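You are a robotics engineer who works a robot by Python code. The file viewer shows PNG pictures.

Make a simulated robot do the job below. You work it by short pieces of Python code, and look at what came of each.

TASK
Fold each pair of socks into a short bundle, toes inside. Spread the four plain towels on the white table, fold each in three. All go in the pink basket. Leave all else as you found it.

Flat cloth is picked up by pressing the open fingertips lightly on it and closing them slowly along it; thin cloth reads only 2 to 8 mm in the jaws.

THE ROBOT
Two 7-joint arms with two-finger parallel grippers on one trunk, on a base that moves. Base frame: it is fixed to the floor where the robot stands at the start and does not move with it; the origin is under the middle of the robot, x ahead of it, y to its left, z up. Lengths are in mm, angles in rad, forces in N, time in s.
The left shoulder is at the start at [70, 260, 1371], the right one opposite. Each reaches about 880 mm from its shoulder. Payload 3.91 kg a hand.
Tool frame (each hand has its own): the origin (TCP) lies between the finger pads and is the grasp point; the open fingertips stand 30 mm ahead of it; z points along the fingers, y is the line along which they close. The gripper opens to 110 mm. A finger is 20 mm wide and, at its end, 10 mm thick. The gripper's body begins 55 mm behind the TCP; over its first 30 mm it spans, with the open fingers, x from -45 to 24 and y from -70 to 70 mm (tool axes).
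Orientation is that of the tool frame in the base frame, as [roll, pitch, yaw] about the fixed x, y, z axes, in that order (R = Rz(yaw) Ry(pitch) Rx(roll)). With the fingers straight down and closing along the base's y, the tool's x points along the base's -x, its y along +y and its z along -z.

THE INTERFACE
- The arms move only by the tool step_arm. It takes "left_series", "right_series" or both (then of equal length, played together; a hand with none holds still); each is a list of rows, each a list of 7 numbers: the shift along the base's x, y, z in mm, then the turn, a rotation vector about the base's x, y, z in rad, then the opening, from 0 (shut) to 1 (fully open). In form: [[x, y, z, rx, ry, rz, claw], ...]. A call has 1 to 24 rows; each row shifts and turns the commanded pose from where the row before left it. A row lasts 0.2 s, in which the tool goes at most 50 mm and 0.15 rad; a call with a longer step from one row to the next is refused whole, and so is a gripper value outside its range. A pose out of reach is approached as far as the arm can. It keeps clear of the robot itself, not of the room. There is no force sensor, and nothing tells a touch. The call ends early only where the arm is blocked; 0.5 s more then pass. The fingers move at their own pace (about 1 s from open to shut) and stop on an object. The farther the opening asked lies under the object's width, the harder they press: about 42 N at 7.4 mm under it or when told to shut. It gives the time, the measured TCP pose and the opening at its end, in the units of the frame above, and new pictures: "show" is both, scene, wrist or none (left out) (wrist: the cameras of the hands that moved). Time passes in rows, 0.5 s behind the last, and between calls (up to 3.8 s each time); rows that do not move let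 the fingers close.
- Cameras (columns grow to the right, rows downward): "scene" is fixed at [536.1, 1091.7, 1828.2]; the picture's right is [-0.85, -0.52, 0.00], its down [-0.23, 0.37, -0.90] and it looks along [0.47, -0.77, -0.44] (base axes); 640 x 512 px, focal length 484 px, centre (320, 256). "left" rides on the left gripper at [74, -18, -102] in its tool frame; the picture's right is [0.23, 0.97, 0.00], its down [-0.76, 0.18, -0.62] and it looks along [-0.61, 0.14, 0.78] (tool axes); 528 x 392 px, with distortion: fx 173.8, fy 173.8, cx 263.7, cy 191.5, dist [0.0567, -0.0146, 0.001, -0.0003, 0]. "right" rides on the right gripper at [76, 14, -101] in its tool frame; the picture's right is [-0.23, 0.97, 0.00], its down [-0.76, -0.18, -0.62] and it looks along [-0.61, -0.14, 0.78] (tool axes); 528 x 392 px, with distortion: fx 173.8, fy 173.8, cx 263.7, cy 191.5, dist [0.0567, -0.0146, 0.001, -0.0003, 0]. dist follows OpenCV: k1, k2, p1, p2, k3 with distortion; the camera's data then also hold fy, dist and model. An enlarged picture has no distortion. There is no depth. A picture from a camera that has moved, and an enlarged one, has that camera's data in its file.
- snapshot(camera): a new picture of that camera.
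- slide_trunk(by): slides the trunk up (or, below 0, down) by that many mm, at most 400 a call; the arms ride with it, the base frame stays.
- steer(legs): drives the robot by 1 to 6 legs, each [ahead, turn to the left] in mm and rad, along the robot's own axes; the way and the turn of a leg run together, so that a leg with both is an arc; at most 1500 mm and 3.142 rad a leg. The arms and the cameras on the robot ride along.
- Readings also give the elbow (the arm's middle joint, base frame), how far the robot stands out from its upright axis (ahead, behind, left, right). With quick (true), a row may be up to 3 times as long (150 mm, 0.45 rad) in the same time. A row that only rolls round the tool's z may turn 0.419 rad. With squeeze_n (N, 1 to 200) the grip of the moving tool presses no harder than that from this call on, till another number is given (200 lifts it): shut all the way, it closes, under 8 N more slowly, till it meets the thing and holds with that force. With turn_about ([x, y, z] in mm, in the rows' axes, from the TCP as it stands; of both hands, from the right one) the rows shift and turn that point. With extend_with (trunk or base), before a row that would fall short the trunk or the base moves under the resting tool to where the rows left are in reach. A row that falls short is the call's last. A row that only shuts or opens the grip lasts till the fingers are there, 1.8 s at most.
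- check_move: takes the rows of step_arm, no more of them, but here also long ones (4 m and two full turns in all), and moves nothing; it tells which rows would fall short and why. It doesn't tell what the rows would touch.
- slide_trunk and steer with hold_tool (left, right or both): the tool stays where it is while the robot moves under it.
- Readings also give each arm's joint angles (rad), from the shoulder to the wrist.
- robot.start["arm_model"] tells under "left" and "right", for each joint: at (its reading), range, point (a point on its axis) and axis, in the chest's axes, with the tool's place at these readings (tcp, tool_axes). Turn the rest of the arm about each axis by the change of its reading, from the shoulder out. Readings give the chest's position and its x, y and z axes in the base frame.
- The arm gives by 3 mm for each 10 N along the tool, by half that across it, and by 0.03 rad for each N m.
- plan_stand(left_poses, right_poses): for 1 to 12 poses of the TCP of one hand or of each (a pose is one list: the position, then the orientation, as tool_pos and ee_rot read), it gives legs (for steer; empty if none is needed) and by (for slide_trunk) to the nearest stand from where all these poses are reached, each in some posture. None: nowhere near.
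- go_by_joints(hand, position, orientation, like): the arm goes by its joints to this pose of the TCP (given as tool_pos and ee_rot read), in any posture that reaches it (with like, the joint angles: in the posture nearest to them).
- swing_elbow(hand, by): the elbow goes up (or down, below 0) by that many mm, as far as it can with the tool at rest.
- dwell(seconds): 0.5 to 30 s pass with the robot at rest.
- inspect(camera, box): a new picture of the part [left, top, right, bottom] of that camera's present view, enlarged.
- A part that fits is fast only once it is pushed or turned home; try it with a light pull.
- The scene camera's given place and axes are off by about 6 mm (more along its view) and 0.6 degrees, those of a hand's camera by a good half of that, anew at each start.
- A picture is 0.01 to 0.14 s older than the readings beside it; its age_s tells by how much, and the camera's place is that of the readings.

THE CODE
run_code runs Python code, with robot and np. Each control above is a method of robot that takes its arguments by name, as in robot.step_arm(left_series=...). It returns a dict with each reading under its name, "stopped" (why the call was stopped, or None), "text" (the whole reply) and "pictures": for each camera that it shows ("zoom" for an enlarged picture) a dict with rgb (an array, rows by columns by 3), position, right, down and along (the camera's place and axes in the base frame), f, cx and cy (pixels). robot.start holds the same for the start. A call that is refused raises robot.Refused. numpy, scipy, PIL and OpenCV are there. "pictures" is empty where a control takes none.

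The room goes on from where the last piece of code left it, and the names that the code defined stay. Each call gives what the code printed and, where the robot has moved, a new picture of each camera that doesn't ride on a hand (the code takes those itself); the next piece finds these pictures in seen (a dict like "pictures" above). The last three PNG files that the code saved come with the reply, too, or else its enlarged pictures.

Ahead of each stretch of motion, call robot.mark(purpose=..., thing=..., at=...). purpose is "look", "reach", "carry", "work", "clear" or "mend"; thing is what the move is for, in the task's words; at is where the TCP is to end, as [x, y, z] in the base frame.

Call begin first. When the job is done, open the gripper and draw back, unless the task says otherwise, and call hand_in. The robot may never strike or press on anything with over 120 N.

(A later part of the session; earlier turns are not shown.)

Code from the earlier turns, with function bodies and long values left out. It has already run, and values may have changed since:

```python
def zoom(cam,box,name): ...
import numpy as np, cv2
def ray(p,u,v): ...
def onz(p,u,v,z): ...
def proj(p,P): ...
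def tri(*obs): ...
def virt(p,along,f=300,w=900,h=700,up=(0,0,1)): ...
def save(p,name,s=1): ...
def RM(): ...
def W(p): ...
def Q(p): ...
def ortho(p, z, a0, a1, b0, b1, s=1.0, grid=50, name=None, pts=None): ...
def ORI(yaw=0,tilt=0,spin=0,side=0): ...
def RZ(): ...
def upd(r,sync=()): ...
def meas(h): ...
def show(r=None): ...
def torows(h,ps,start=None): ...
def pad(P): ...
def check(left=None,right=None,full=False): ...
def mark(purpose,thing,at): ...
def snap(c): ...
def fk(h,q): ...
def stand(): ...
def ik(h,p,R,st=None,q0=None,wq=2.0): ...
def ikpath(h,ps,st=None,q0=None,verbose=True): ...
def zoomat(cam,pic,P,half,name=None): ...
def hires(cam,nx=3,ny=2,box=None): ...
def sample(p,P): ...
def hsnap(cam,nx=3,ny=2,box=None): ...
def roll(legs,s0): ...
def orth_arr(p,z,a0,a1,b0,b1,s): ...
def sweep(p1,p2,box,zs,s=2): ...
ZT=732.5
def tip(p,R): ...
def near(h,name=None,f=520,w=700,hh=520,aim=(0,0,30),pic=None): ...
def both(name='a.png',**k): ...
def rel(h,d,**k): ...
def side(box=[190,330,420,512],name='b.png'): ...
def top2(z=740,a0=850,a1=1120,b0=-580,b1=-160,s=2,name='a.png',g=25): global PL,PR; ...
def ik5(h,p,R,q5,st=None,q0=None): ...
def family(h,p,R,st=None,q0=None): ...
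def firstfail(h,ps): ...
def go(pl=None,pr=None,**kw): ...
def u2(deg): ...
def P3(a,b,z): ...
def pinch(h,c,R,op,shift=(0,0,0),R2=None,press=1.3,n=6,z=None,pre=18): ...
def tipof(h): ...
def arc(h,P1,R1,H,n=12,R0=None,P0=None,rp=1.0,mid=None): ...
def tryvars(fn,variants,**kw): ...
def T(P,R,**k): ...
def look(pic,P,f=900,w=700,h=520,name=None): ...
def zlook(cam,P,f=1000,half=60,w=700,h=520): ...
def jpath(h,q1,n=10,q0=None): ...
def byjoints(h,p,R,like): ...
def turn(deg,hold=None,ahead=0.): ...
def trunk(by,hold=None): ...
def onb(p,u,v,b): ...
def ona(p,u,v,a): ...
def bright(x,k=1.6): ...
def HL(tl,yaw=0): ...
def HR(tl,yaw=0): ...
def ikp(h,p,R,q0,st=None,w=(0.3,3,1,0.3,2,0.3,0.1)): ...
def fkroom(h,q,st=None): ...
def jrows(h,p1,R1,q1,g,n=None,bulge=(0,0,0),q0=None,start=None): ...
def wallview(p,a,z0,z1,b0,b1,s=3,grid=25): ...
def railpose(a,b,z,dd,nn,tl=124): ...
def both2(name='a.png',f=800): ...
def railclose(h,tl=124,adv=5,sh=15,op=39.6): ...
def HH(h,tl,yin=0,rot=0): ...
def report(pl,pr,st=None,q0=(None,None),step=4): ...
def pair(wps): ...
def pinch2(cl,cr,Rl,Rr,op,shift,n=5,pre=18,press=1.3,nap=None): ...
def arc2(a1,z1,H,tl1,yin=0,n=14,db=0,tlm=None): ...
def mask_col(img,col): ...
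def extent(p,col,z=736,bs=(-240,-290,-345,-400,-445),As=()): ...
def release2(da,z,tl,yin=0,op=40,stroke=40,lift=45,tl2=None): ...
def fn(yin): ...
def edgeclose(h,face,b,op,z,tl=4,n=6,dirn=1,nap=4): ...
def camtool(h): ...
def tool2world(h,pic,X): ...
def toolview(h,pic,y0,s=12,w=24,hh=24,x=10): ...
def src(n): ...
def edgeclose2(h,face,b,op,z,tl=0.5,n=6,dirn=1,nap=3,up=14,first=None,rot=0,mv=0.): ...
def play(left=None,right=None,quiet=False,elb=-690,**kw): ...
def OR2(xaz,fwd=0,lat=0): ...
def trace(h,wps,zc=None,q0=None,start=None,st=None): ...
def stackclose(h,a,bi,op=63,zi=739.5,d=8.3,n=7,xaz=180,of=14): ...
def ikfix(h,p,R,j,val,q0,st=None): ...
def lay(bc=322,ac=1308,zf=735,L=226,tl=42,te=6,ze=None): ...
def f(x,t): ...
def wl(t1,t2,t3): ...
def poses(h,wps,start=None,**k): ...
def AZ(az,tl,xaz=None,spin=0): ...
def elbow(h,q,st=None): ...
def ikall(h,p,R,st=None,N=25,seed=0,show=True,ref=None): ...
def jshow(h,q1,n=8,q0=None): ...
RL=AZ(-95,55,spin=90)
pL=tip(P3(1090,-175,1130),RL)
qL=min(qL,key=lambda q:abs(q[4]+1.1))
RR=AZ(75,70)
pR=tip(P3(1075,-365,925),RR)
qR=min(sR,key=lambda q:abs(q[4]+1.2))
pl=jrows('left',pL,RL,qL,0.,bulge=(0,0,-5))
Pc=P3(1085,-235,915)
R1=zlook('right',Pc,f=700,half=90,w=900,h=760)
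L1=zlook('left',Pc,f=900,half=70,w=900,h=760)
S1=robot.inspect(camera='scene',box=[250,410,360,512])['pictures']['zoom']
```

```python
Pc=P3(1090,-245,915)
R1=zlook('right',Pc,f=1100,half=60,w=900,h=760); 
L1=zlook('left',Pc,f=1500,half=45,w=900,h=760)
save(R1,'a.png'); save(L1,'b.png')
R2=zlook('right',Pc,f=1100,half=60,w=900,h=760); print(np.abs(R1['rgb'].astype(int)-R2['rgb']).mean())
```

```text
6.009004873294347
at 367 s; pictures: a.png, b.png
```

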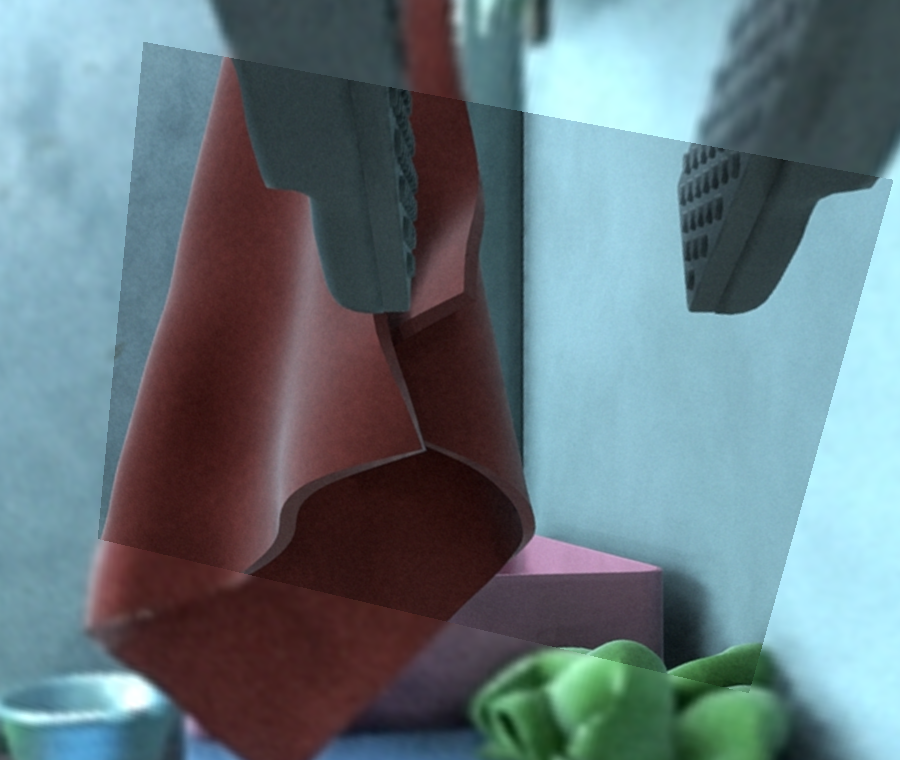

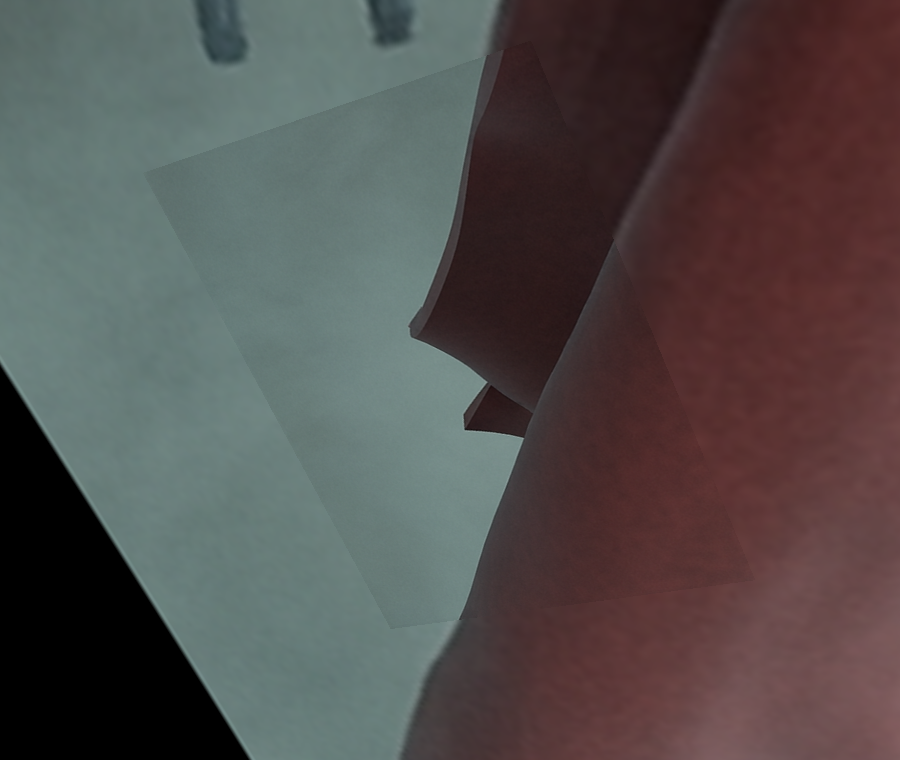

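```python
for nm,o in (('A',((R1,470,295),(L1,412,332))),('B',((R1,425,448),(L1,465,425)))):
    x,e=tri(*o); print(nm,Q(x).round(1),e)
print('camR',Q(R1['position']).round(),'camL',Q(L1['position']).round())
# B's bottom edge and hem: left picture shows them near the corner
for nm,lp in (('bottom',(522,437)),('hem',(488,387))):
    best=[]
    curve=[(425,448),(380,459),(335,471),(300,490),(285,520)] if nm=='bottom' else [(425,448),(410,405),(395,362),(380,320)]
    for i in range(len(curve)-1):
        for t in np.linspace(0,1,6):
            u=np.array(curve[i])*(1-t)+np.array(curve[i+1])*t; x,e=tri((R1,*u),(L1,*lp)); best.append((e[0],u.round(),Q(x).round(1)))
    best.sort(key=lambda t:t[0]); print(nm,best[:3])
for b in(-250,-240,-230,-220,-210): print(b,onb(R1,300,490,b).round(),onb(R1,380,320,b).round(),onb(R1,405,335,b).round())
```

```text
A [1096.6 -246.1  935.8] [1.8, 1.8]
B [1085.8 -242.5  898.2] [1.4, 1.4]
camR [1025. -506.  900.] camL [1174.  -64. 1192.]
bottom [(0.5, array([389., 457.]), array([1076.3, -235.1,  896.3])), (0.6, array([380., 459.]), array([1075. , -235.4,  895.5])), (0.6, array([380., 459.]), array([1075. , -235.4,  895.5]))]
hem [(0.3, array([413., 414.]), array([1080.6, -244.9,  906.8])), (0.3, array([410., 405.]), array([1080.6, -243.5,  908.8])), (0.3, array([410., 405.]), array([1080.6, -243.5,  908.8]))]
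-250 [1053. -250.  889.] [1072. -250.  929.] [1078. -250.  925.]
-240 [1054. -240.  888.] [1073. -240.  930.] [1080. -240.  926.]
-230 [1055. -230.  888.] [1075. -230.  931.] [1082. -230.  927.]
-220 [1056. -220.  888.] [1077. -220.  932.] [1084. -220.  928.]
-210 [1057. -210.  887.] [1079. -210.  933.] [1086. -210.  929.]
at 367 s; pictures: none, as the robot has not moved
```

```python
def f(az,tl):
    return None,poses('right',[T([1076,-315,913],AZ((75+az)/2,(70+tl)/2),g=0.42,n=3),T([1074,-258,910],AZ(az,tl),n=3)])
for v in [(95,80),(90,80)]: report(*f(*v))
tryvars(f,[(95,80),(90,80),(85,78)])
Pc=P3(1080,-240,908)
R1=zlook('right',Pc,f=700,half=70,w=900,h=760); L1=zlook('left',Pc,f=1500,half=45,w=900,h=760)
save(R1,'a.png'); save(L1,'b.png')
```

```text
right maxerr 0.1 elbow b -655.0 -585.0 q2min -0.01 |q5|max 1.32 q6min -0.15 end [ 0.79 -0.01 -0.71  0.46 -1.27  0.43 -0.24] [ 908. -585. 1106.]
right maxerr 0.0 elbow b -654.0 -596.0 q2min 0.0 |q5|max 1.27 q6min -0.16 end [ 0.63  0.   -0.41  0.7  -1.27  0.14 -0.2 ] [ 867. -596. 1065.]
variant (95, 80)
left pos [1093.1 -150.4 1147.8] err [1.  0.1 0.6] rerr 0.002 open 3.8 elbow [ 892.  170. 1265.] q [1.187, 0.81, -1.025, 1.609, -1.216, 0.494, -0.808]
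right pos [1076.2 -286.5  915.2] err [-0.4  0.9 -0. ] rerr 0.007 open 45.8 elbow [ 903. -589. 1100.] q [0.768, 0.007, -0.681, 0.508, -1.257, 0.4, -0.218]
t 369.8 base [ 554. -346.] hd -0.6 chest z 1355.2 out [650.0, 280.0, 600.0, 330.0]
at 370 s; pictures: scene, a.png, b.png
```

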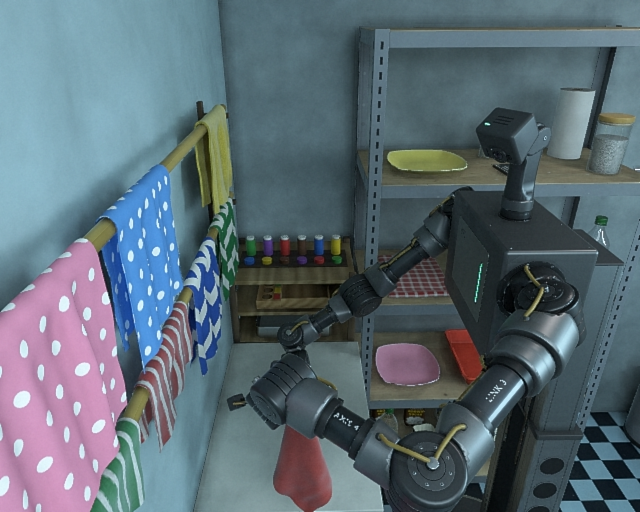

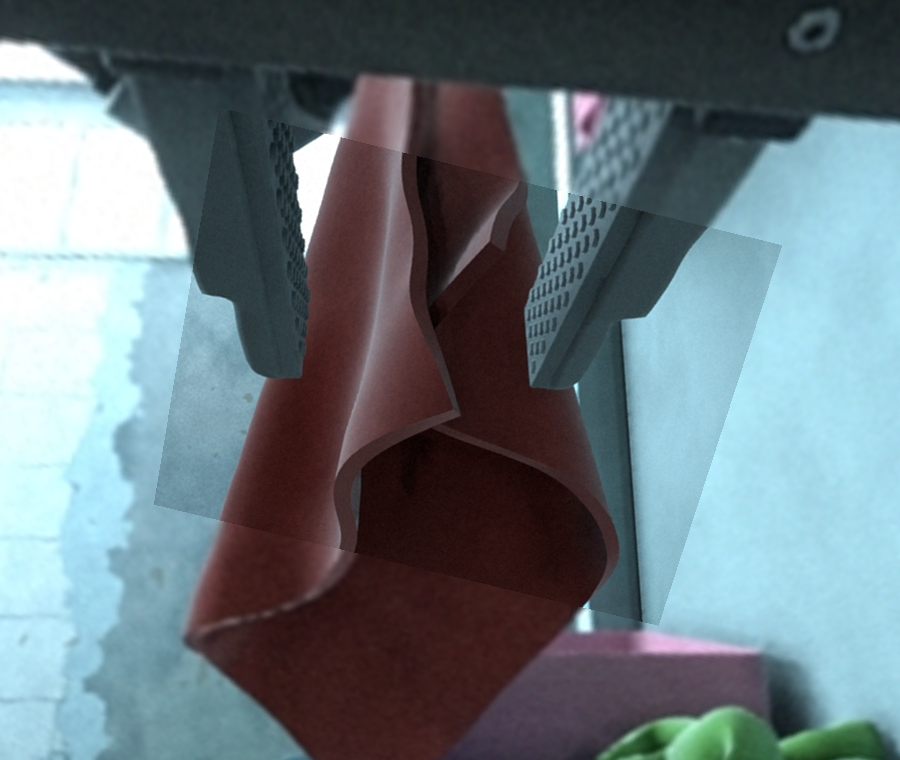

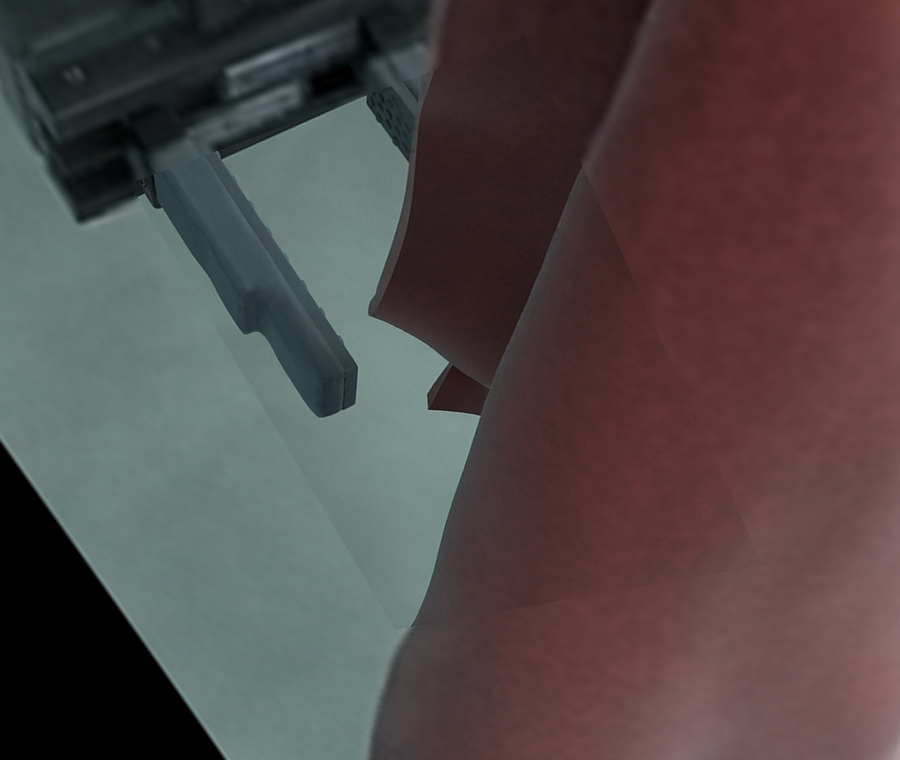

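```python
for nm,o in (('A',((R1,498,245),(L1,372,312))),('B',((R1,459,413),(L1,428,407))),('tipcorner',((R1,531,386),(L1,355,403)))):
    x,e=tri(*o); print(nm,Q(x).round(1),e)
P,R=meas('right'); print([ (P+R.apply([7,s*22.9,30])).round(1) for s in(-1,1)])
report(None,poses('right',[T([1071,-221,906],AZ(95,80),n=3)]))
```

```text
A [1094.4 -243.5  941.1] [2.8, 2.8]
B [1083.6 -241.5  899. ] [1.6, 1.6]
tipcorner [1099.8 -246.8  904.5] [1.5, 1.5]
[array([1096.7, -256.4,  903.2]), array([1051.1, -260.1,  903.1])]
right maxerr 0.0 elbow b -576.0 -555.0 q2min -0.08 |q5|max 1.22 q6min 0.47 end [ 0.83 -0.08 -0.85  0.39 -1.16  0.54 -0.19] [ 912. -555. 1116.]
at 370 s; pictures: none, as the robot has not moved
```

```python
R=AZ(95,80)
pr=poses('right',[T([1071,-240,907],R,n=1),T([1069,-228,905.5],R,n=1),T([1069,-227,905.5],R,g=0.25,n=1),T([1068,-226,905.5],R,g=0.1,n=1),T([1068,-226,905.5],R,g=0.,n=1),dict(n=2)])
go(None,pr)
Pc=P3(1072,-235,908)
R1=zlook('right',Pc,f=700,half=70,w=900,h=760); L1=zlook('left',Pc,f=1500,half=45,w=900,h=760)
save(R1,'a.png'); save(L1,'b.png')
```

```text
every row is in reach
left pos [1093.2 -150.  1147.7] err [1.1 0.5 0.5] rerr 0.002 open 3.8 elbow [ 892.  170. 1265.] q [1.187, 0.81, -1.025, 1.609, -1.216, 0.494, -0.81]
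right pos [1070.4 -254.5  910.4] err [-0.1  0.9 -0.3] rerr 0.005 open 3.8 elbow [ 902. -571. 1100.] q [0.771, -0.035, -0.78, 0.513, -1.159, 0.454, -0.155]
t 377.8 base [ 554. -346.] hd -0.6 chest z 1355.3 out [650.0, 280.0, 600.0, 330.0]
at 378 s; pictures: scene, a.png, b.png
```

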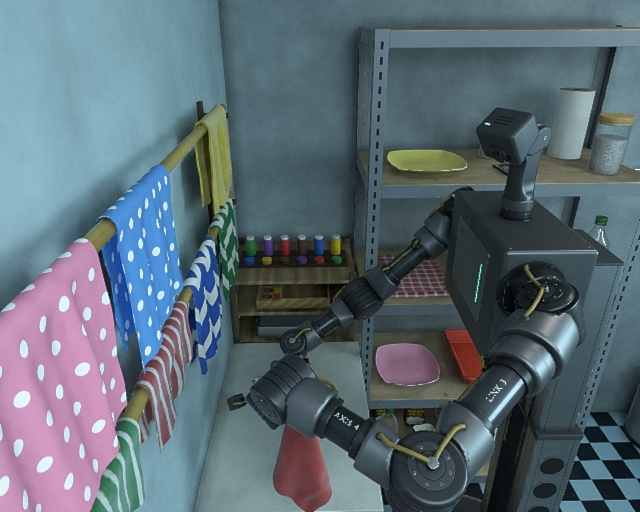

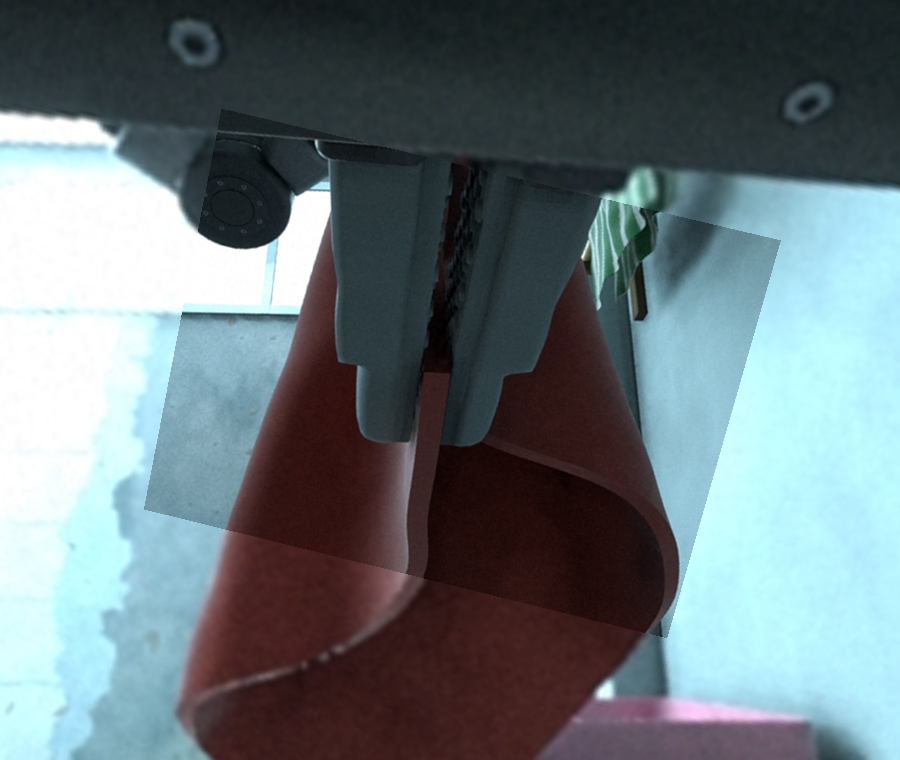

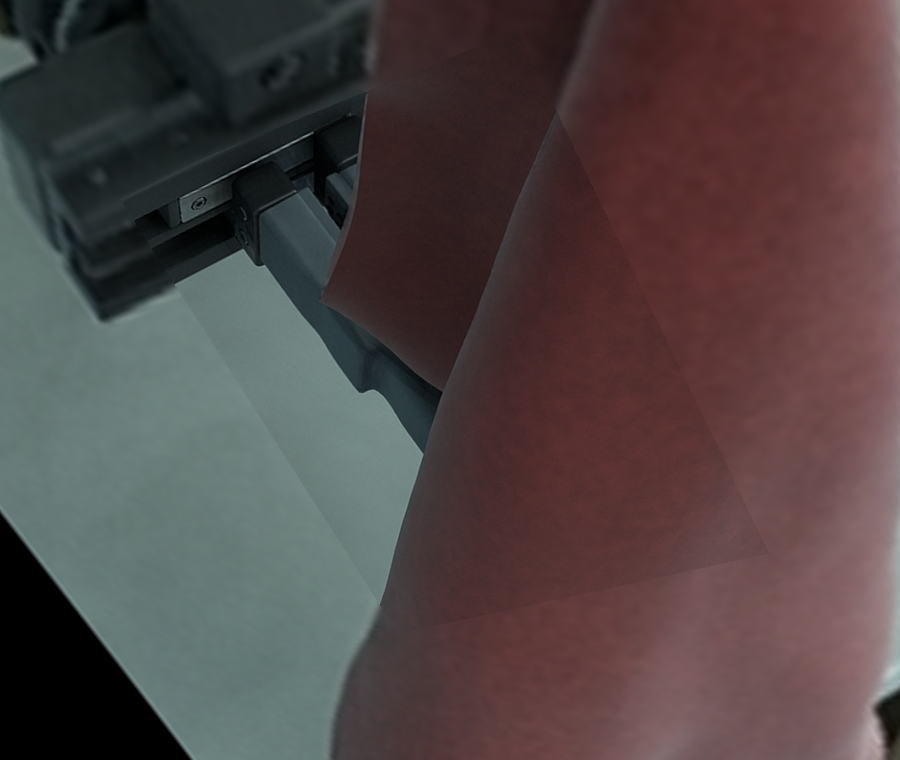

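```python
show()
tl=52; hw=104; cb=-341; aF,zF=1170,1010
FL=(tip(P3(aF,cb+hw,zF),HH('left',tl)),HH('left',tl)); FR=(tip(P3(aF,cb-hw,zF),HH('right',tl)),HH('right',tl))
sl=ikall('left',*FL,N=8,ref=[.6,.1,-.6,1.8,-.3,-1.3,-.6]); sr=ikall('right',*FR,N=8,ref=[.6,.1,-.6,1.8,-.3,-1.3,-.6])
qFL=min(sl,key=lambda q:abs(q[4]+.4)); qFR=min(sr,key=lambda q:abs(q[4]+.4))
jshow('left',qFL,6); print(); jshow('right',qFR,6)
```

```text
left pos [1093.2 -150.  1147.7] err [1.1 0.5 0.5] rerr 0.002 open 3.8 elbow [ 892.  170. 1265.] q [1.187, 0.81, -1.025, 1.609, -1.216, 0.494, -0.81]
right pos [1070.4 -254.5  910.4] err [-0.1  0.9 -0.3] rerr 0.005 open 3.8 elbow [ 902. -571. 1100.] q [0.771, -0.035, -0.78, 0.513, -1.159, 0.454, -0.155]
t 377.8 base [ 554. -346.] hd -0.6 chest z 1355.3 out [650.0, 280.0, 600.0, 330.0]
     [ 0.74  0.42 -1.07  1.9  -0.35 -1.45 -0.1 ] [ 878.   44. 1102.]
     [ 0.79  0.4  -1.03  1.88 -0.82 -1.44  0.33] [ 895.   35. 1115.]
     [ 0.31 -0.23 -0.49  1.84  1.19 -1.08 -2.4 ] [ 762. -187. 1016.]
     [ 0.72  0.42 -1.16  1.91  0.13 -1.45 -0.5 ] [ 871.   43. 1095.]
     [ 0.76  0.39 -1.1   1.88 -0.34 -1.45 -0.1 ] [ 878. -726. 1103.]
     [ 0.86  0.36 -1.09  1.83 -0.99 -1.42  0.53] [ 906. -713. 1129.]
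     [ 0.32 -0.23 -0.53  1.81  1.18 -1.08 -2.36] [ 763. -504. 1018.]
   [1092. -177. 1131.] [-0.07 -0.82 -0.57] wrist [1108.    3. 1257.] elb [ 895.  169. 1266.]
   [1133. -210. 1087.] [ 0.14 -0.76 -0.64] wrist [1102.  -44. 1228.] elb [ 901.  150. 1239.]
   [1168. -237. 1060.] [ 0.35 -0.68 -0.65] wrist [1090.  -88. 1202.] elb [ 904.  130. 1211.]
   [1193. -255. 1044.] [ 0.55 -0.56 -0.62] wrist [1072. -131. 1180.] elb [ 903.  110. 1183.]
   [1204. -260. 1035.] [ 0.7  -0.41 -0.59] wrist [1050. -170. 1164.] elb [ 898.   88. 1155.]
   [1197. -253. 1024.] [ 0.79 -0.21 -0.58] wrist [1024. -206. 1152.] elb [ 890.   66. 1128.]
   [1170. -237. 1010.] [ 0.79  0.   -0.62] wrist [ 997. -237. 1145.] elb [ 878.   44. 1102.]

   [1068. -228.  906.] [-0.08  0.98 -0.17] wrist [1085. -444.  944.] elb [ 901. -573. 1100.]
   [1102. -249.  875.] [-0.    0.89 -0.46] wrist [1102. -445.  975.] elb [ 900. -598. 1098.]
   [1144. -280.  867.] [ 0.17  0.74 -0.65] wrist [1106. -443. 1010.] elb [ 898. -624. 1096.]
   [1181. -317.  884.] [ 0.38  0.56 -0.73] wrist [1097. -441. 1045.] elb [ 895. -650. 1096.]
   [1202. -357.  920.] [ 0.58  0.37 -0.73] wrist [1074. -438. 1080.] elb [ 891. -676. 1097.]
   [1198. -400.  966.] [ 0.72  0.18 -0.67] wrist [1040. -439. 1114.] elb [ 885. -701. 1100.]
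   [1170. -445. 1010.] [ 0.79 -0.   -0.62] wrist [ 997. -445. 1145.] elb [ 878. -726. 1103.]
at 378 s; pictures: none, as the robot has not moved
```

```python
cb=-330; hw=104
for tl,yin,aF,zF in [(35,0,1160,990),(35,14,1160,990),(28,10,1160,990),(42,18,1160,990)]:
    print(tl,yin)
    R=HH('right',tl,yin); ikall('right',tip(P3(aF,cb-hw,zF),R),R,N=6,ref=[.5,0,-.4,1.7,-.2,-1.5,-.9])
```

```text
35 0
     [ 0.48  0.05 -0.55  1.78 -0.26 -1.64 -0.77] [ 820. -610. 1032.]
     [ 1.26  0.25 -1.48  1.65 -1.44 -0.89  1.28] [ 978. -673. 1244.]
35 14
     [ 0.99  0.31 -1.03  1.69 -1.44 -1.    0.89] [ 936. -700. 1165.]
     [ 1.15  0.36 -1.31  1.71 -1.28 -0.88  1.  ] [ 956. -715. 1213.]
     [ 0.38 -0.08 -0.32  1.81 -0.17 -1.58 -1.11] [ 788. -567. 1017.]
28 10
     [ 0.45 -0.15 -0.22  1.73 -0.45 -1.72 -0.92] [ 811. -545. 1032.]
     [ 1.33  0.3  -1.53  1.63 -1.29 -0.66  1.17] [ 981. -692. 1269.]
     [ 0.45 -0.09 -0.34  1.74 -0.13 -1.71 -1.11] [ 812. -561. 1030.]
42 18
     [ 0.55  0.15 -0.42  1.78 -1.24 -1.29  0.11] [ 842. -652. 1050.]
     [ 1.18  0.46 -1.48  1.81 -0.95 -0.92  0.86] [ 948. -747. 1223.]
     [ 0.3  -0.09 -0.26  1.86 -0.21 -1.44 -1.17] [ 762. -564. 1005.]
     [ 0.32 -0.07 -0.21  1.85 -0.51 -1.43 -0.9 ] [ 770. -573. 1008.]
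at 378 s; pictures: none, as the robot has not moved
```

```python
tl,yin,aF,zF=33,6,1160,992
RLf,RRf=HH('left',tl,yin),HH('right',tl,yin); pLf=tip(P3(aF,cb+hw,zF),RLf); pRf=tip(P3(aF,cb-hw,zF),RRf)
qFL=min(ikall('left',pLf,RLf,N=6,ref=[.45,0,-.45,1.8,-.3,-1.6,-.8],show=False),key=lambda q:abs(q[4]+.4))
qFR=min(ikall('right',pRf,RRf,N=6,ref=[.45,0,-.45,1.8,-.3,-1.6,-.8],show=False),key=lambda q:abs(q[4]+.3))
print(qFL.round(2),qFR.round(2))
def tips(ps): return np.array([p[0]+p[1].apply([0,0,30]) for p in ps])
n=20
pl=jrows('left',pLf,RLf,qFL,0.,n=n,bulge=(-15,10,15)); pr=jrows('right',pRf,RRf,qFR,0.,n=n,bulge=(-15,-15,35))
TL,TR=tips(pl),tips(pr)
for i in range(0,n,2): print(TL[i].round(),TR[i].round(),np.linalg.norm(TL[i]-TR[i]).round())
for h,x in(('left',pl),('right',pr)):
    r=np.array(torows(h,x)); print(np.linalg.norm(r[:,:3],axis=1).max().round(),np.linalg.norm(r[:,3:6],axis=1).max().round(3))
report(pl,pr); r=check(pl,pr)
```

```text
[ 0.39 -0.04 -0.25  1.83 -0.39 -1.66 -0.94] [ 0.44 -0.03 -0.4   1.78 -0.3  -1.65 -0.89]
[1104. -195. 1125.] [1071. -222.  904.] 225.0
[1132. -233. 1122.] [1084. -217.  904.] 223.0
[1158. -265. 1126.] [1104. -220.  910.] 227.0
[1182. -288. 1132.] [1128. -231.  921.] 226.0
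[1203. -299. 1137.] [1151. -249.  935.] 215.0
[1220. -298. 1136.] [1172. -274.  950.] 193.0
[1230. -286. 1123.] [1187. -306.  965.] 165.0
[1228. -268. 1097.] [1193. -342.  977.] 146.0
[1213. -248. 1060.] [1188. -380.  986.] 153.0
[1182. -232. 1015.] [1172. -417.  991.] 187.0
29.0 0.143
20.0 0.111
left maxerr 0.1 elbow b -7.0 163.0 q2min 0.26 |q5|max 1.44 q6min -1.26 end [ 1.17  0.39 -1.31  1.72 -1.44 -0.88  1.13] [ 964.   27. 1222.]
right maxerr 0.1 elbow b -651.0 -521.0 q2min -0.23 |q5|max 1.44 q6min -1.74 end [ 0.51 -0.23  0.    1.66 -1.42 -1.74 -0.17] [ 830. -521. 1049.]
every row is in reach
at 378 s; pictures: scene
```

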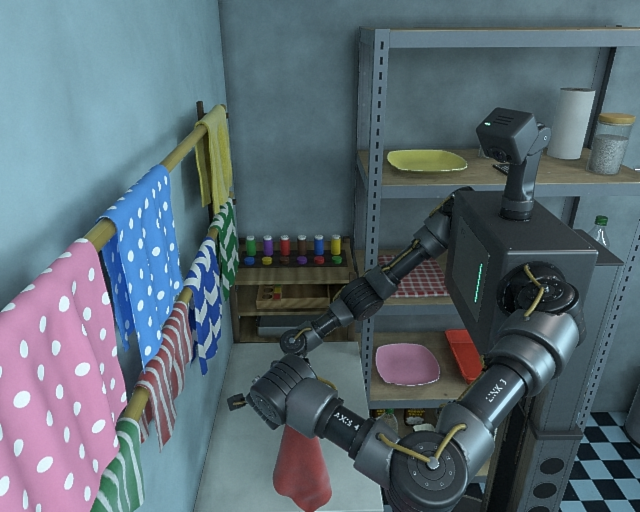

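```python
def two(h,pv,Rv,ref,pf,Rf,qf,n1,n2,b1=(0,0,0),b2=(0,0,0)):
    pv=tip(P3(*pv),Rv); qv=min(ikall(h,pv,Rv,N=6,ref=ref,show=False),key=lambda q:np.abs(q-ref).sum())
    a=jrows(h,pv,Rv,qv,0.,n=n1,bulge=b1); b=jrows(h,pf,Rf,qf,0.,n=n2,q0=qv,start=a[-1],bulge=b2); return a+b
def lim(h,x):
    r=np.array(torows(h,x)); return np.linalg.norm(r[:,:3],axis=1).max().round(),np.linalg.norm(r[:,3:6],axis=1).max().round(3)
for pv,t in [((1150,-225,1085),58),((1150,-225,1060),62),((1140,-225,1040),58)]:
    pl=two('left',pv,HH('left',t,8),np.array([.6,.3,-.7,2.05,-.4,-1.4,-.4]),pLf,RLf,qFL,18,5); print(pv,t,lim('left',pl)); report(pl,None)
pr=jrows('right',pRf,RRf,qFR,0.,n=23,bulge=(-15,-25,20)); report(None,pr)
for pv,R in [((1140,-335,950),AZ(40,65,spin=-25)),((1140,-335,950),AZ(45,55,spin=-25))]:
    pr=two('right',pv,R,np.array([.4,0,-.4,1.5,-.6,-.6,-.5]),pRf,RRf,qFR,11,12); print(lim('right',pr)); report(None,pr)
```

```text
(1150, -225, 1085) 58 (np.float64(27.0), np.float64(0.123))
left maxerr 0.1 elbow b -124.0 165.0 q2min -0.09 |q5|max 1.16 q6min -1.67 end [ 0.4  -0.09 -0.16  1.82 -0.64 -1.67 -0.79] [ 801. -124. 1021.]
(1150, -225, 1060) 62 (np.float64(93.0), np.float64(0.25))
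left maxerr 0.2 elbow b -96.0 165.0 q2min 0.0 |q5|max 1.19 q6min -1.66 end [ 0.4   0.   -0.36  1.84 -0.11 -1.66 -1.1 ] [ 800.  -96. 1018.]
(1140, -225, 1040) 58 (np.float64(59.0), np.float64(0.196))
left maxerr 0.1 elbow b -105.0 166.0 q2min -0.03 |q5|max 1.18 q6min -1.66 end [ 0.4  -0.03 -0.29  1.84 -0.28 -1.66 -1.  ] [ 799. -105. 1018.]
right maxerr 0.1 elbow b -656.0 -521.0 q2min -0.23 |q5|max 1.44 q6min -1.74 end [ 0.51 -0.23  0.    1.66 -1.42 -1.74 -0.17] [ 830. -521. 1049.]
(np.float64(30.0), np.float64(0.108))
right maxerr 0.0 elbow b -648.0 -557.0 q2min -0.12 |q5|max 1.1 q6min -1.67 end [ 0.46 -0.12 -0.2   1.74 -0.86 -1.67 -0.54] [ 814. -557. 1032.]
(np.float64(30.0), np.float64(0.115))
right maxerr 0.0 elbow b -667.0 -528.0 q2min -0.21 |q5|max 1.34 q6min -1.72 end [ 0.5  -0.21 -0.03  1.67 -1.34 -1.72 -0.23] [ 827. -528. 1046.]
at 378 s; pictures: none, as the robot has not moved
```

```python
pl=two('left',(1150,-225,1085),HH('left',58,8),np.array([.6,.3,-.7,2.05,-.4,-1.4,-.4]),pLf,RLf,qFL,17,6)
pr=two('right',(1140,-335,950),AZ(40,65,spin=-25),np.array([.4,0,-.4,1.5,-.6,-.6,-.5]),pRf,RRf,qFR,11,12,b1=(0,0,12))
TL,TR=tips(pl),tips(pr)
def bodypts(ps,i):
    p,R=ps[i][:2]; g=[[x,y,z] for x in(-45,24) for y in(-70,0,70) for z in(-55,-100)]+[[0,0,30],[0,0,0],[0,0,-30],[90,0,-102],[0,0,-150],[0,0,-190]]
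    return p+R.apply(g)
for i in range(0,23,2):
    A_,B_=bodypts(pl,i),bodypts(pr,i); print(TL[i].round(),TR[i].round(),np.linalg.norm(TL[i]-TR[i]).round(),np.linalg.norm(A_[:,None]-B_[None],axis=2).min().round())
print(lim('left',pl),lim('right',pr)); report(pl,pr); r=check(pl,pr)
```

```text
[1101. -191. 1116.] [1070. -217.  901.] 219.0 181.0
[1124. -221. 1098.] [1082. -207.  900.] 203.0 132.0
[1144. -247. 1089.] [1102. -213.  907.] 190.0 101.0
[1162. -267. 1088.] [1122. -236.  920.] 176.0 86.0
[1174. -277. 1092.] [1137. -278.  935.] 162.0 96.0
[1181. -277. 1097.] [1140. -335.  950.] 163.0 120.0
[1180. -267. 1099.] [1153. -350.  952.] 170.0 111.0
[1170. -249. 1095.] [1163. -366.  956.] 182.0 111.0
[1150. -225. 1085.] [1168. -383.  962.] 201.0 113.0
[1168. -221. 1069.] [1169. -400.  970.] 205.0 118.0
[1172. -219. 1037.] [1167. -418.  980.] 206.0 122.0
[1160. -226.  992.] [1160. -434.  992.] 208.0 128.0
(np.float64(23.0), np.float64(0.13)) (np.float64(29.0), np.float64(0.108))
left maxerr 0.1 elbow b -124.0 165.0 q2min -0.09 |q5|max 1.15 q6min -1.67 end [ 0.4  -0.09 -0.16  1.82 -0.64 -1.67 -0.79] [ 801. -124. 1021.]
right maxerr 0.0 elbow b -649.0 -556.0 q2min -0.12 |q5|max 1.1 q6min -1.67 end [ 0.46 -0.12 -0.2   1.74 -0.86 -1.67 -0.53] [ 814. -556. 1032.]
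every row is in reach
at 378 s; pictures: scene
```

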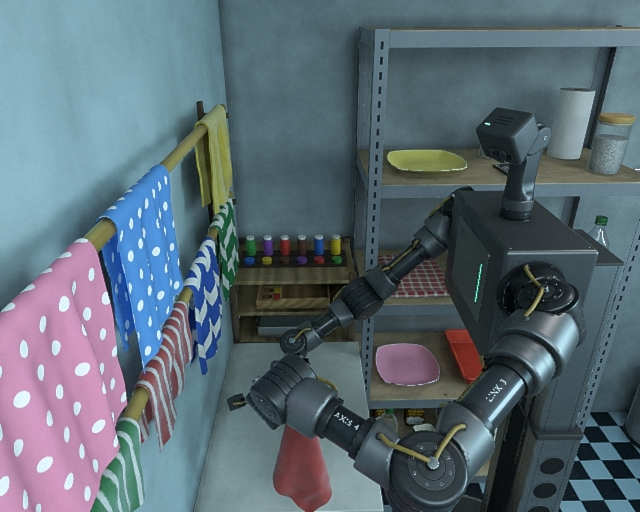

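```python
mark('work','red towel',pRf)
go(pl,pr)
S1=robot.inspect(camera='scene',box=[200,340,380,512])['pictures']['zoom']; save(S1,'c.png',1.5)
o=[look(hsnap(h),P3(1165,-330,900),f=450,w=700,h=700)['rgb'] for h in('left','right')]; save(np.hstack(o),'a.png')
```

```text
every row is in reach
left pos [1145.2 -224.  1017.9] err [1.4 0.3 0.7] rerr 0.010 open 3.8 elbow [ 809. -146. 1029.] q [0.431, -0.161, -0.016, 1.78, -0.998, -1.688, -0.583]
right pos [1143.  -435.9 1016.9] err [-0.8 -0.2 -0.3] rerr 0.006 open 3.5 elbow [ 814. -553. 1032.] q [0.454, -0.122, -0.182, 1.745, -0.911, -1.676, -0.496]
t 383.1 base [ 554. -346.] hd -0.6 chest z 1355.2 out [620.0, 280.0, 320.0, 320.0]
at 385 s; pictures: scene, c.png, a.png
```

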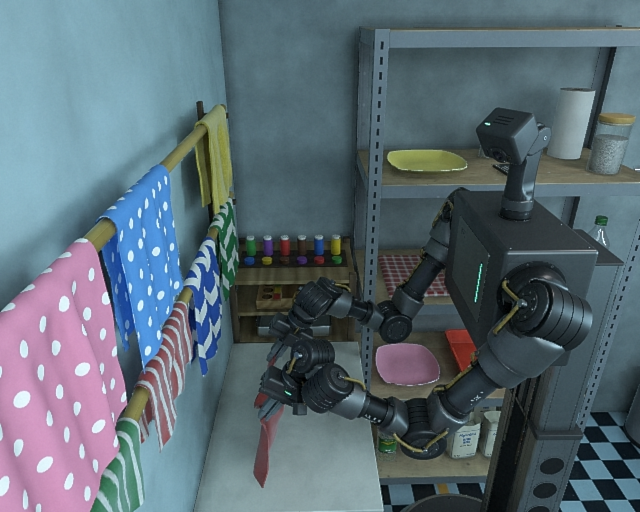

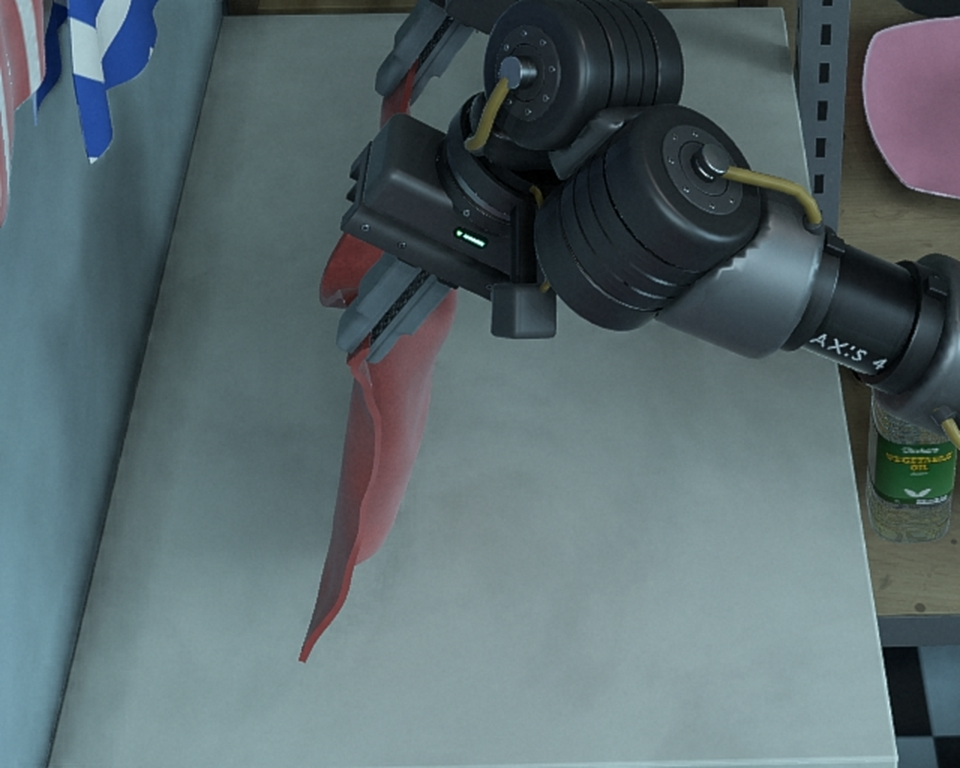

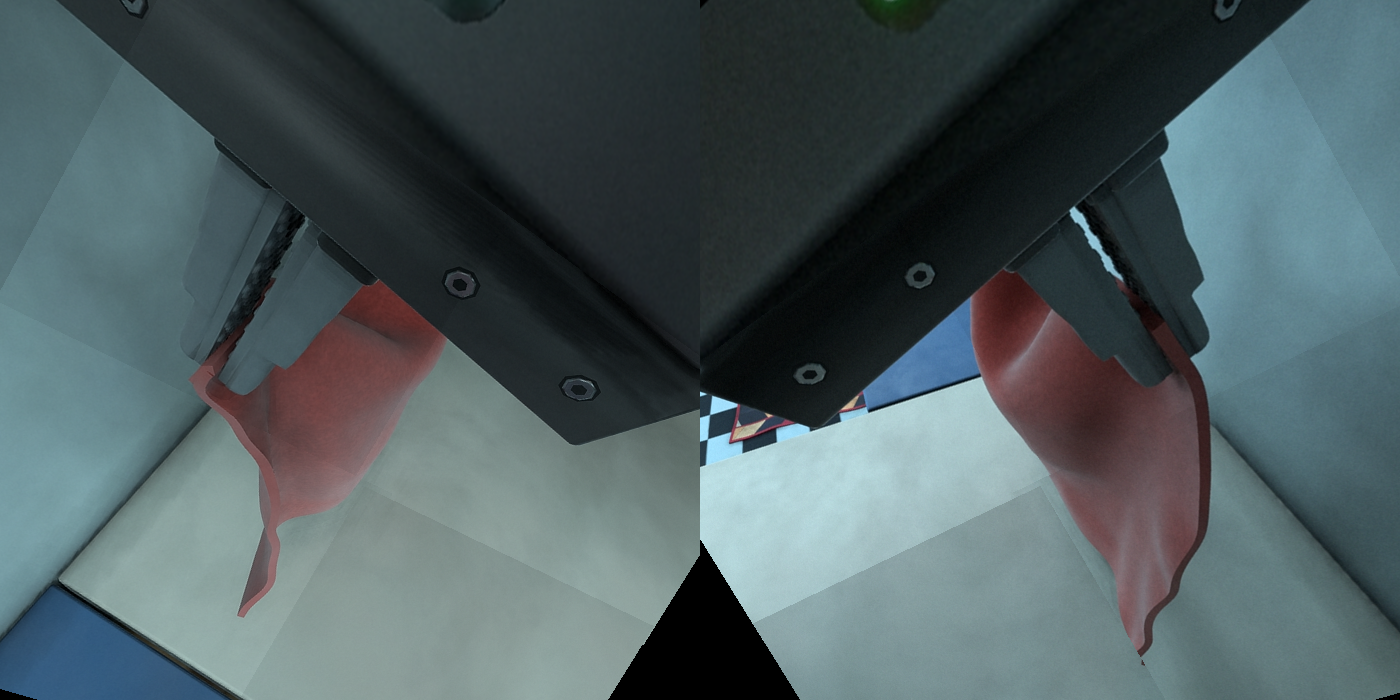

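```python
S1=robot.inspect(camera='scene',box=[225,370,325,500])['pictures']['zoom']; save(S1,'c.png',1.5)
PLh,PRh=hsnap('left'),hsnap('right')
L1=look(PLh,P3(1165,-280,850),f=700,w=700,h=700); R1=look(PRh,P3(1165,-380,850),f=700,w=700,h=700); save(np.hstack([L1['rgb'],R1['rgb']]),'a.png')
```

```text
at 386 s; pictures: c.png, a.png
```

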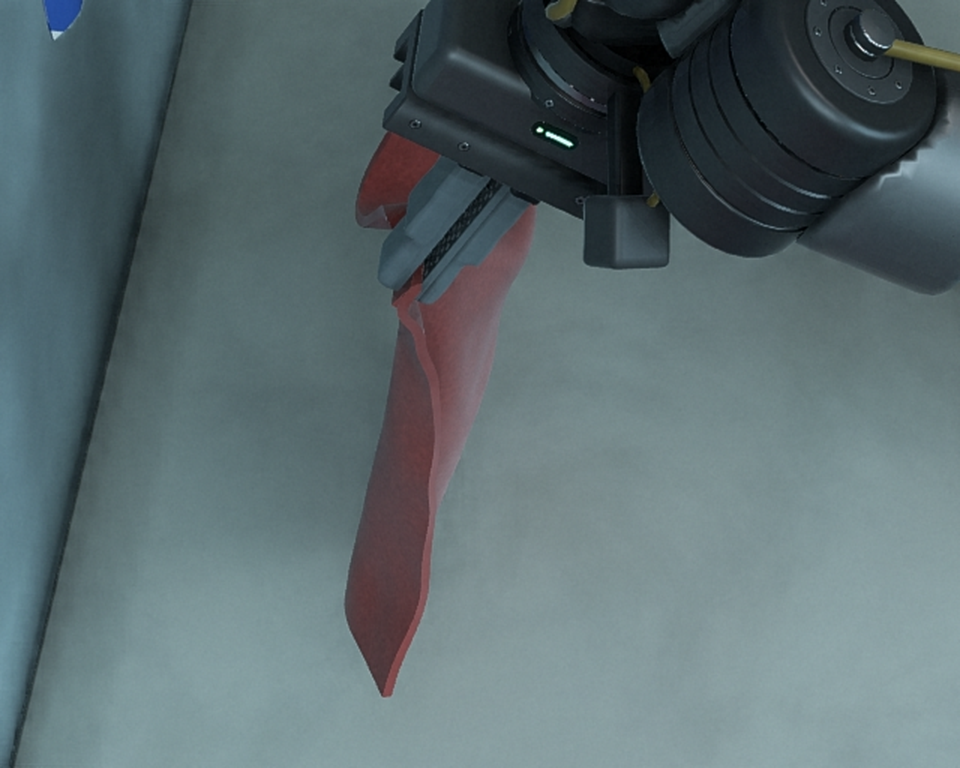

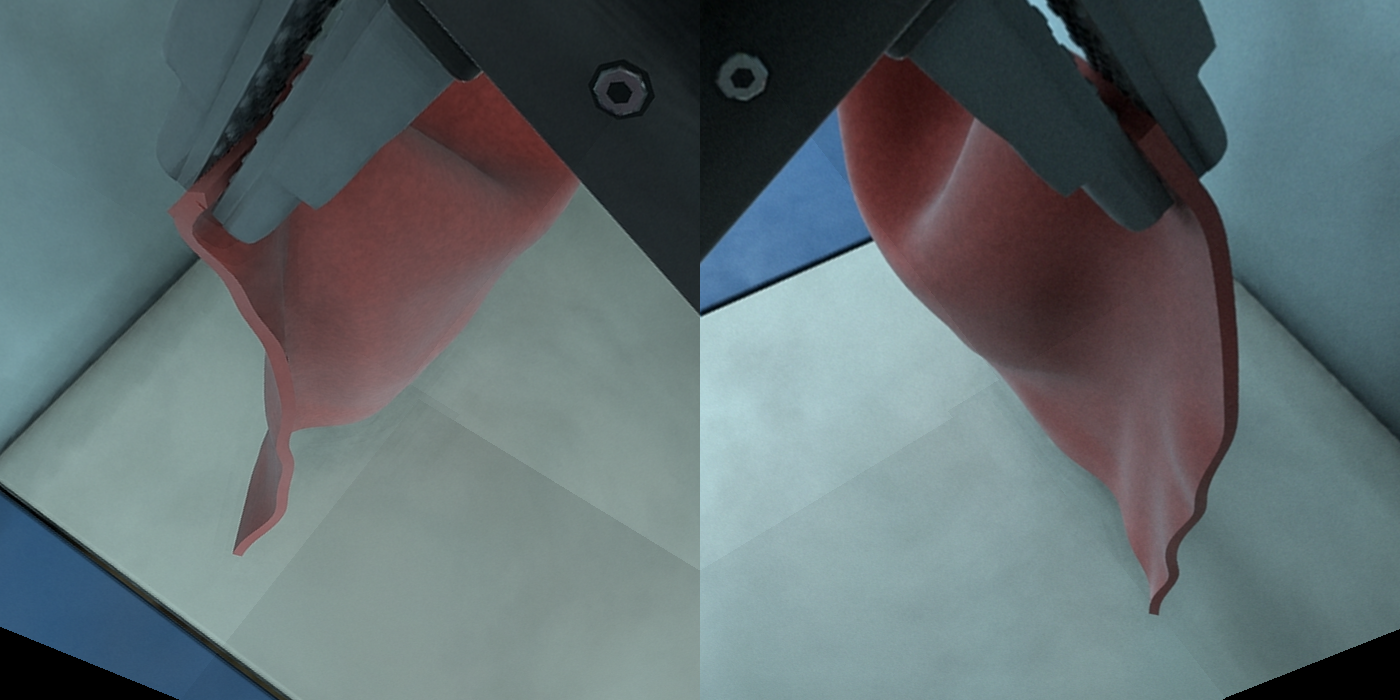

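```python
x,e=tri((S1,257,463),(L1,238,553)); print(Q(x).round(),e, [onb(S1,257,463,b).round() for b in(-205,-215,-225)])
def laytowel(L,a0,aE,cb,hw,tl=33,yin=6,te=18):
    zT=ZT+L; D=a0-aE
    return pair([(a0-18,cb,hw,zT+6,tl,yin,2),(a0-0.32*D,cb,hw,ZT+0.90*L,tl,yin,2),(a0-0.60*D,cb,hw,ZT+0.67*L,tl-3,yin,3),(a0-0.82*D,cb,hw,ZT+0.39*L,tl-8,yin,2),(a0-0.94*D,cb,hw,ZT+0.17*L,te+2,yin,2),(aE,cb,hw,745,te,yin,2)])
pl,pr=laytowel(228,1160,925,-332,112); report(pl,pr); r=check(pl,pr)
```

```text
[1172. -200.  791.] [2.6, 2.6] [array([1175., -205.,  786.]), array([1177., -215.,  773.]), array([1178., -225.,  761.])]
left maxerr 0.0 elbow b -137.0 49.0 q2min -0.13 |q5|max 1.02 q6min -1.67 end [ 0.22  0.43 -1.01  1.77 -0.61 -1.28  0.09] [ 723.   49. 1013.]
right maxerr 0.0 elbow b -717.0 -563.0 q2min -0.1 |q5|max 0.92 q6min -1.65 end [ 0.26  0.37 -1.06  1.73 -0.61 -1.31  0.11] [ 729. -717. 1009.]
every row is in reach
at 386 s; pictures: scene
```

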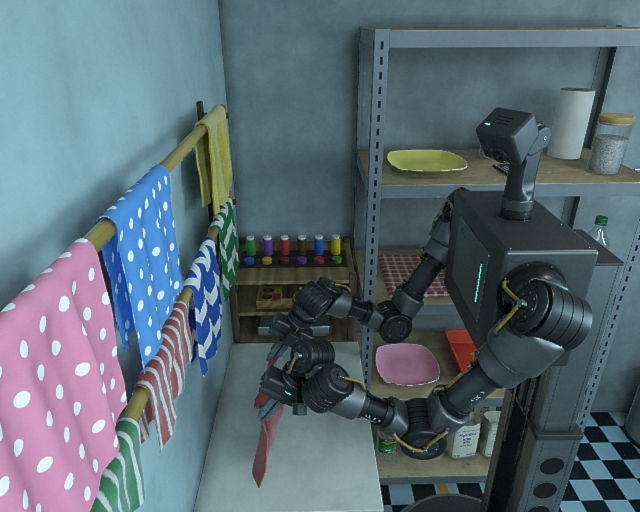

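```python
def laytowel(L,a0,aE,cb,hw,tl=33,yin=6,te=8):
    zT=ZT+L; D=a0-aE
    return pair([(a0-15,cb,hw,zT+6,tl,yin,2),(a0-0.32*D,cb,hw,ZT+0.90*L,tl-3,yin,2),(a0-0.60*D,cb,hw,ZT+0.67*L,tl-10,yin,3),(a0-0.82*D,cb,hw,ZT+0.39*L,(tl-10+te)/2,yin,2),(a0-0.94*D,cb,hw,ZT+0.17*L,te+2,yin,2),(aE,cb,hw,745,te,yin,2)])
pl,pr=laytowel(212,1165,945,-332,112); report(pl,pr)
mark('work','red towel',pr[-1][0])
go(pl,pr)
top2(z=736,a0=880,a1=1220,b0=-500,b1=-165,s=1.8); both2('b.png',f=450); side(box=[230,380,390,512],name='c.png')
```

```text
left maxerr 0.0 elbow b -123.0 -58.0 q2min -0.09 |q5|max 0.99 q6min -1.65 end [ 0.05  0.1  -0.37  1.64 -0.88 -1.48 -0.3 ] [673. -58. 979.]
right maxerr 0.0 elbow b -624.0 -575.0 q2min -0.06 |q5|max 0.9 q6min -1.64 end [ 0.09  0.09 -0.48  1.6  -0.81 -1.48 -0.29] [ 682. -624.  981.]
every row is in reach
left pos [ 941.9 -219.   775.6] err [1.  0.6 0.9] rerr 0.005 open 3.8 elbow [673. -61. 979.] q [0.049, 0.091, -0.356, 1.634, -0.892, -1.48, -0.312]
right pos [ 939.7 -444.6  774.5] err [-1.1 -0.2 -0.2] rerr 0.008 open 3.5 elbow [ 681. -627.  981.] q [0.084, 0.098, -0.485, 1.609, -0.808, -1.47, -0.276]
t 389.2 base [ 554. -346.] hd -0.6 chest z 1355.2 out [440.0, 280.0, 350.0, 350.0]
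at 389 s; pictures: scene, a.png, b.png, c.png
```

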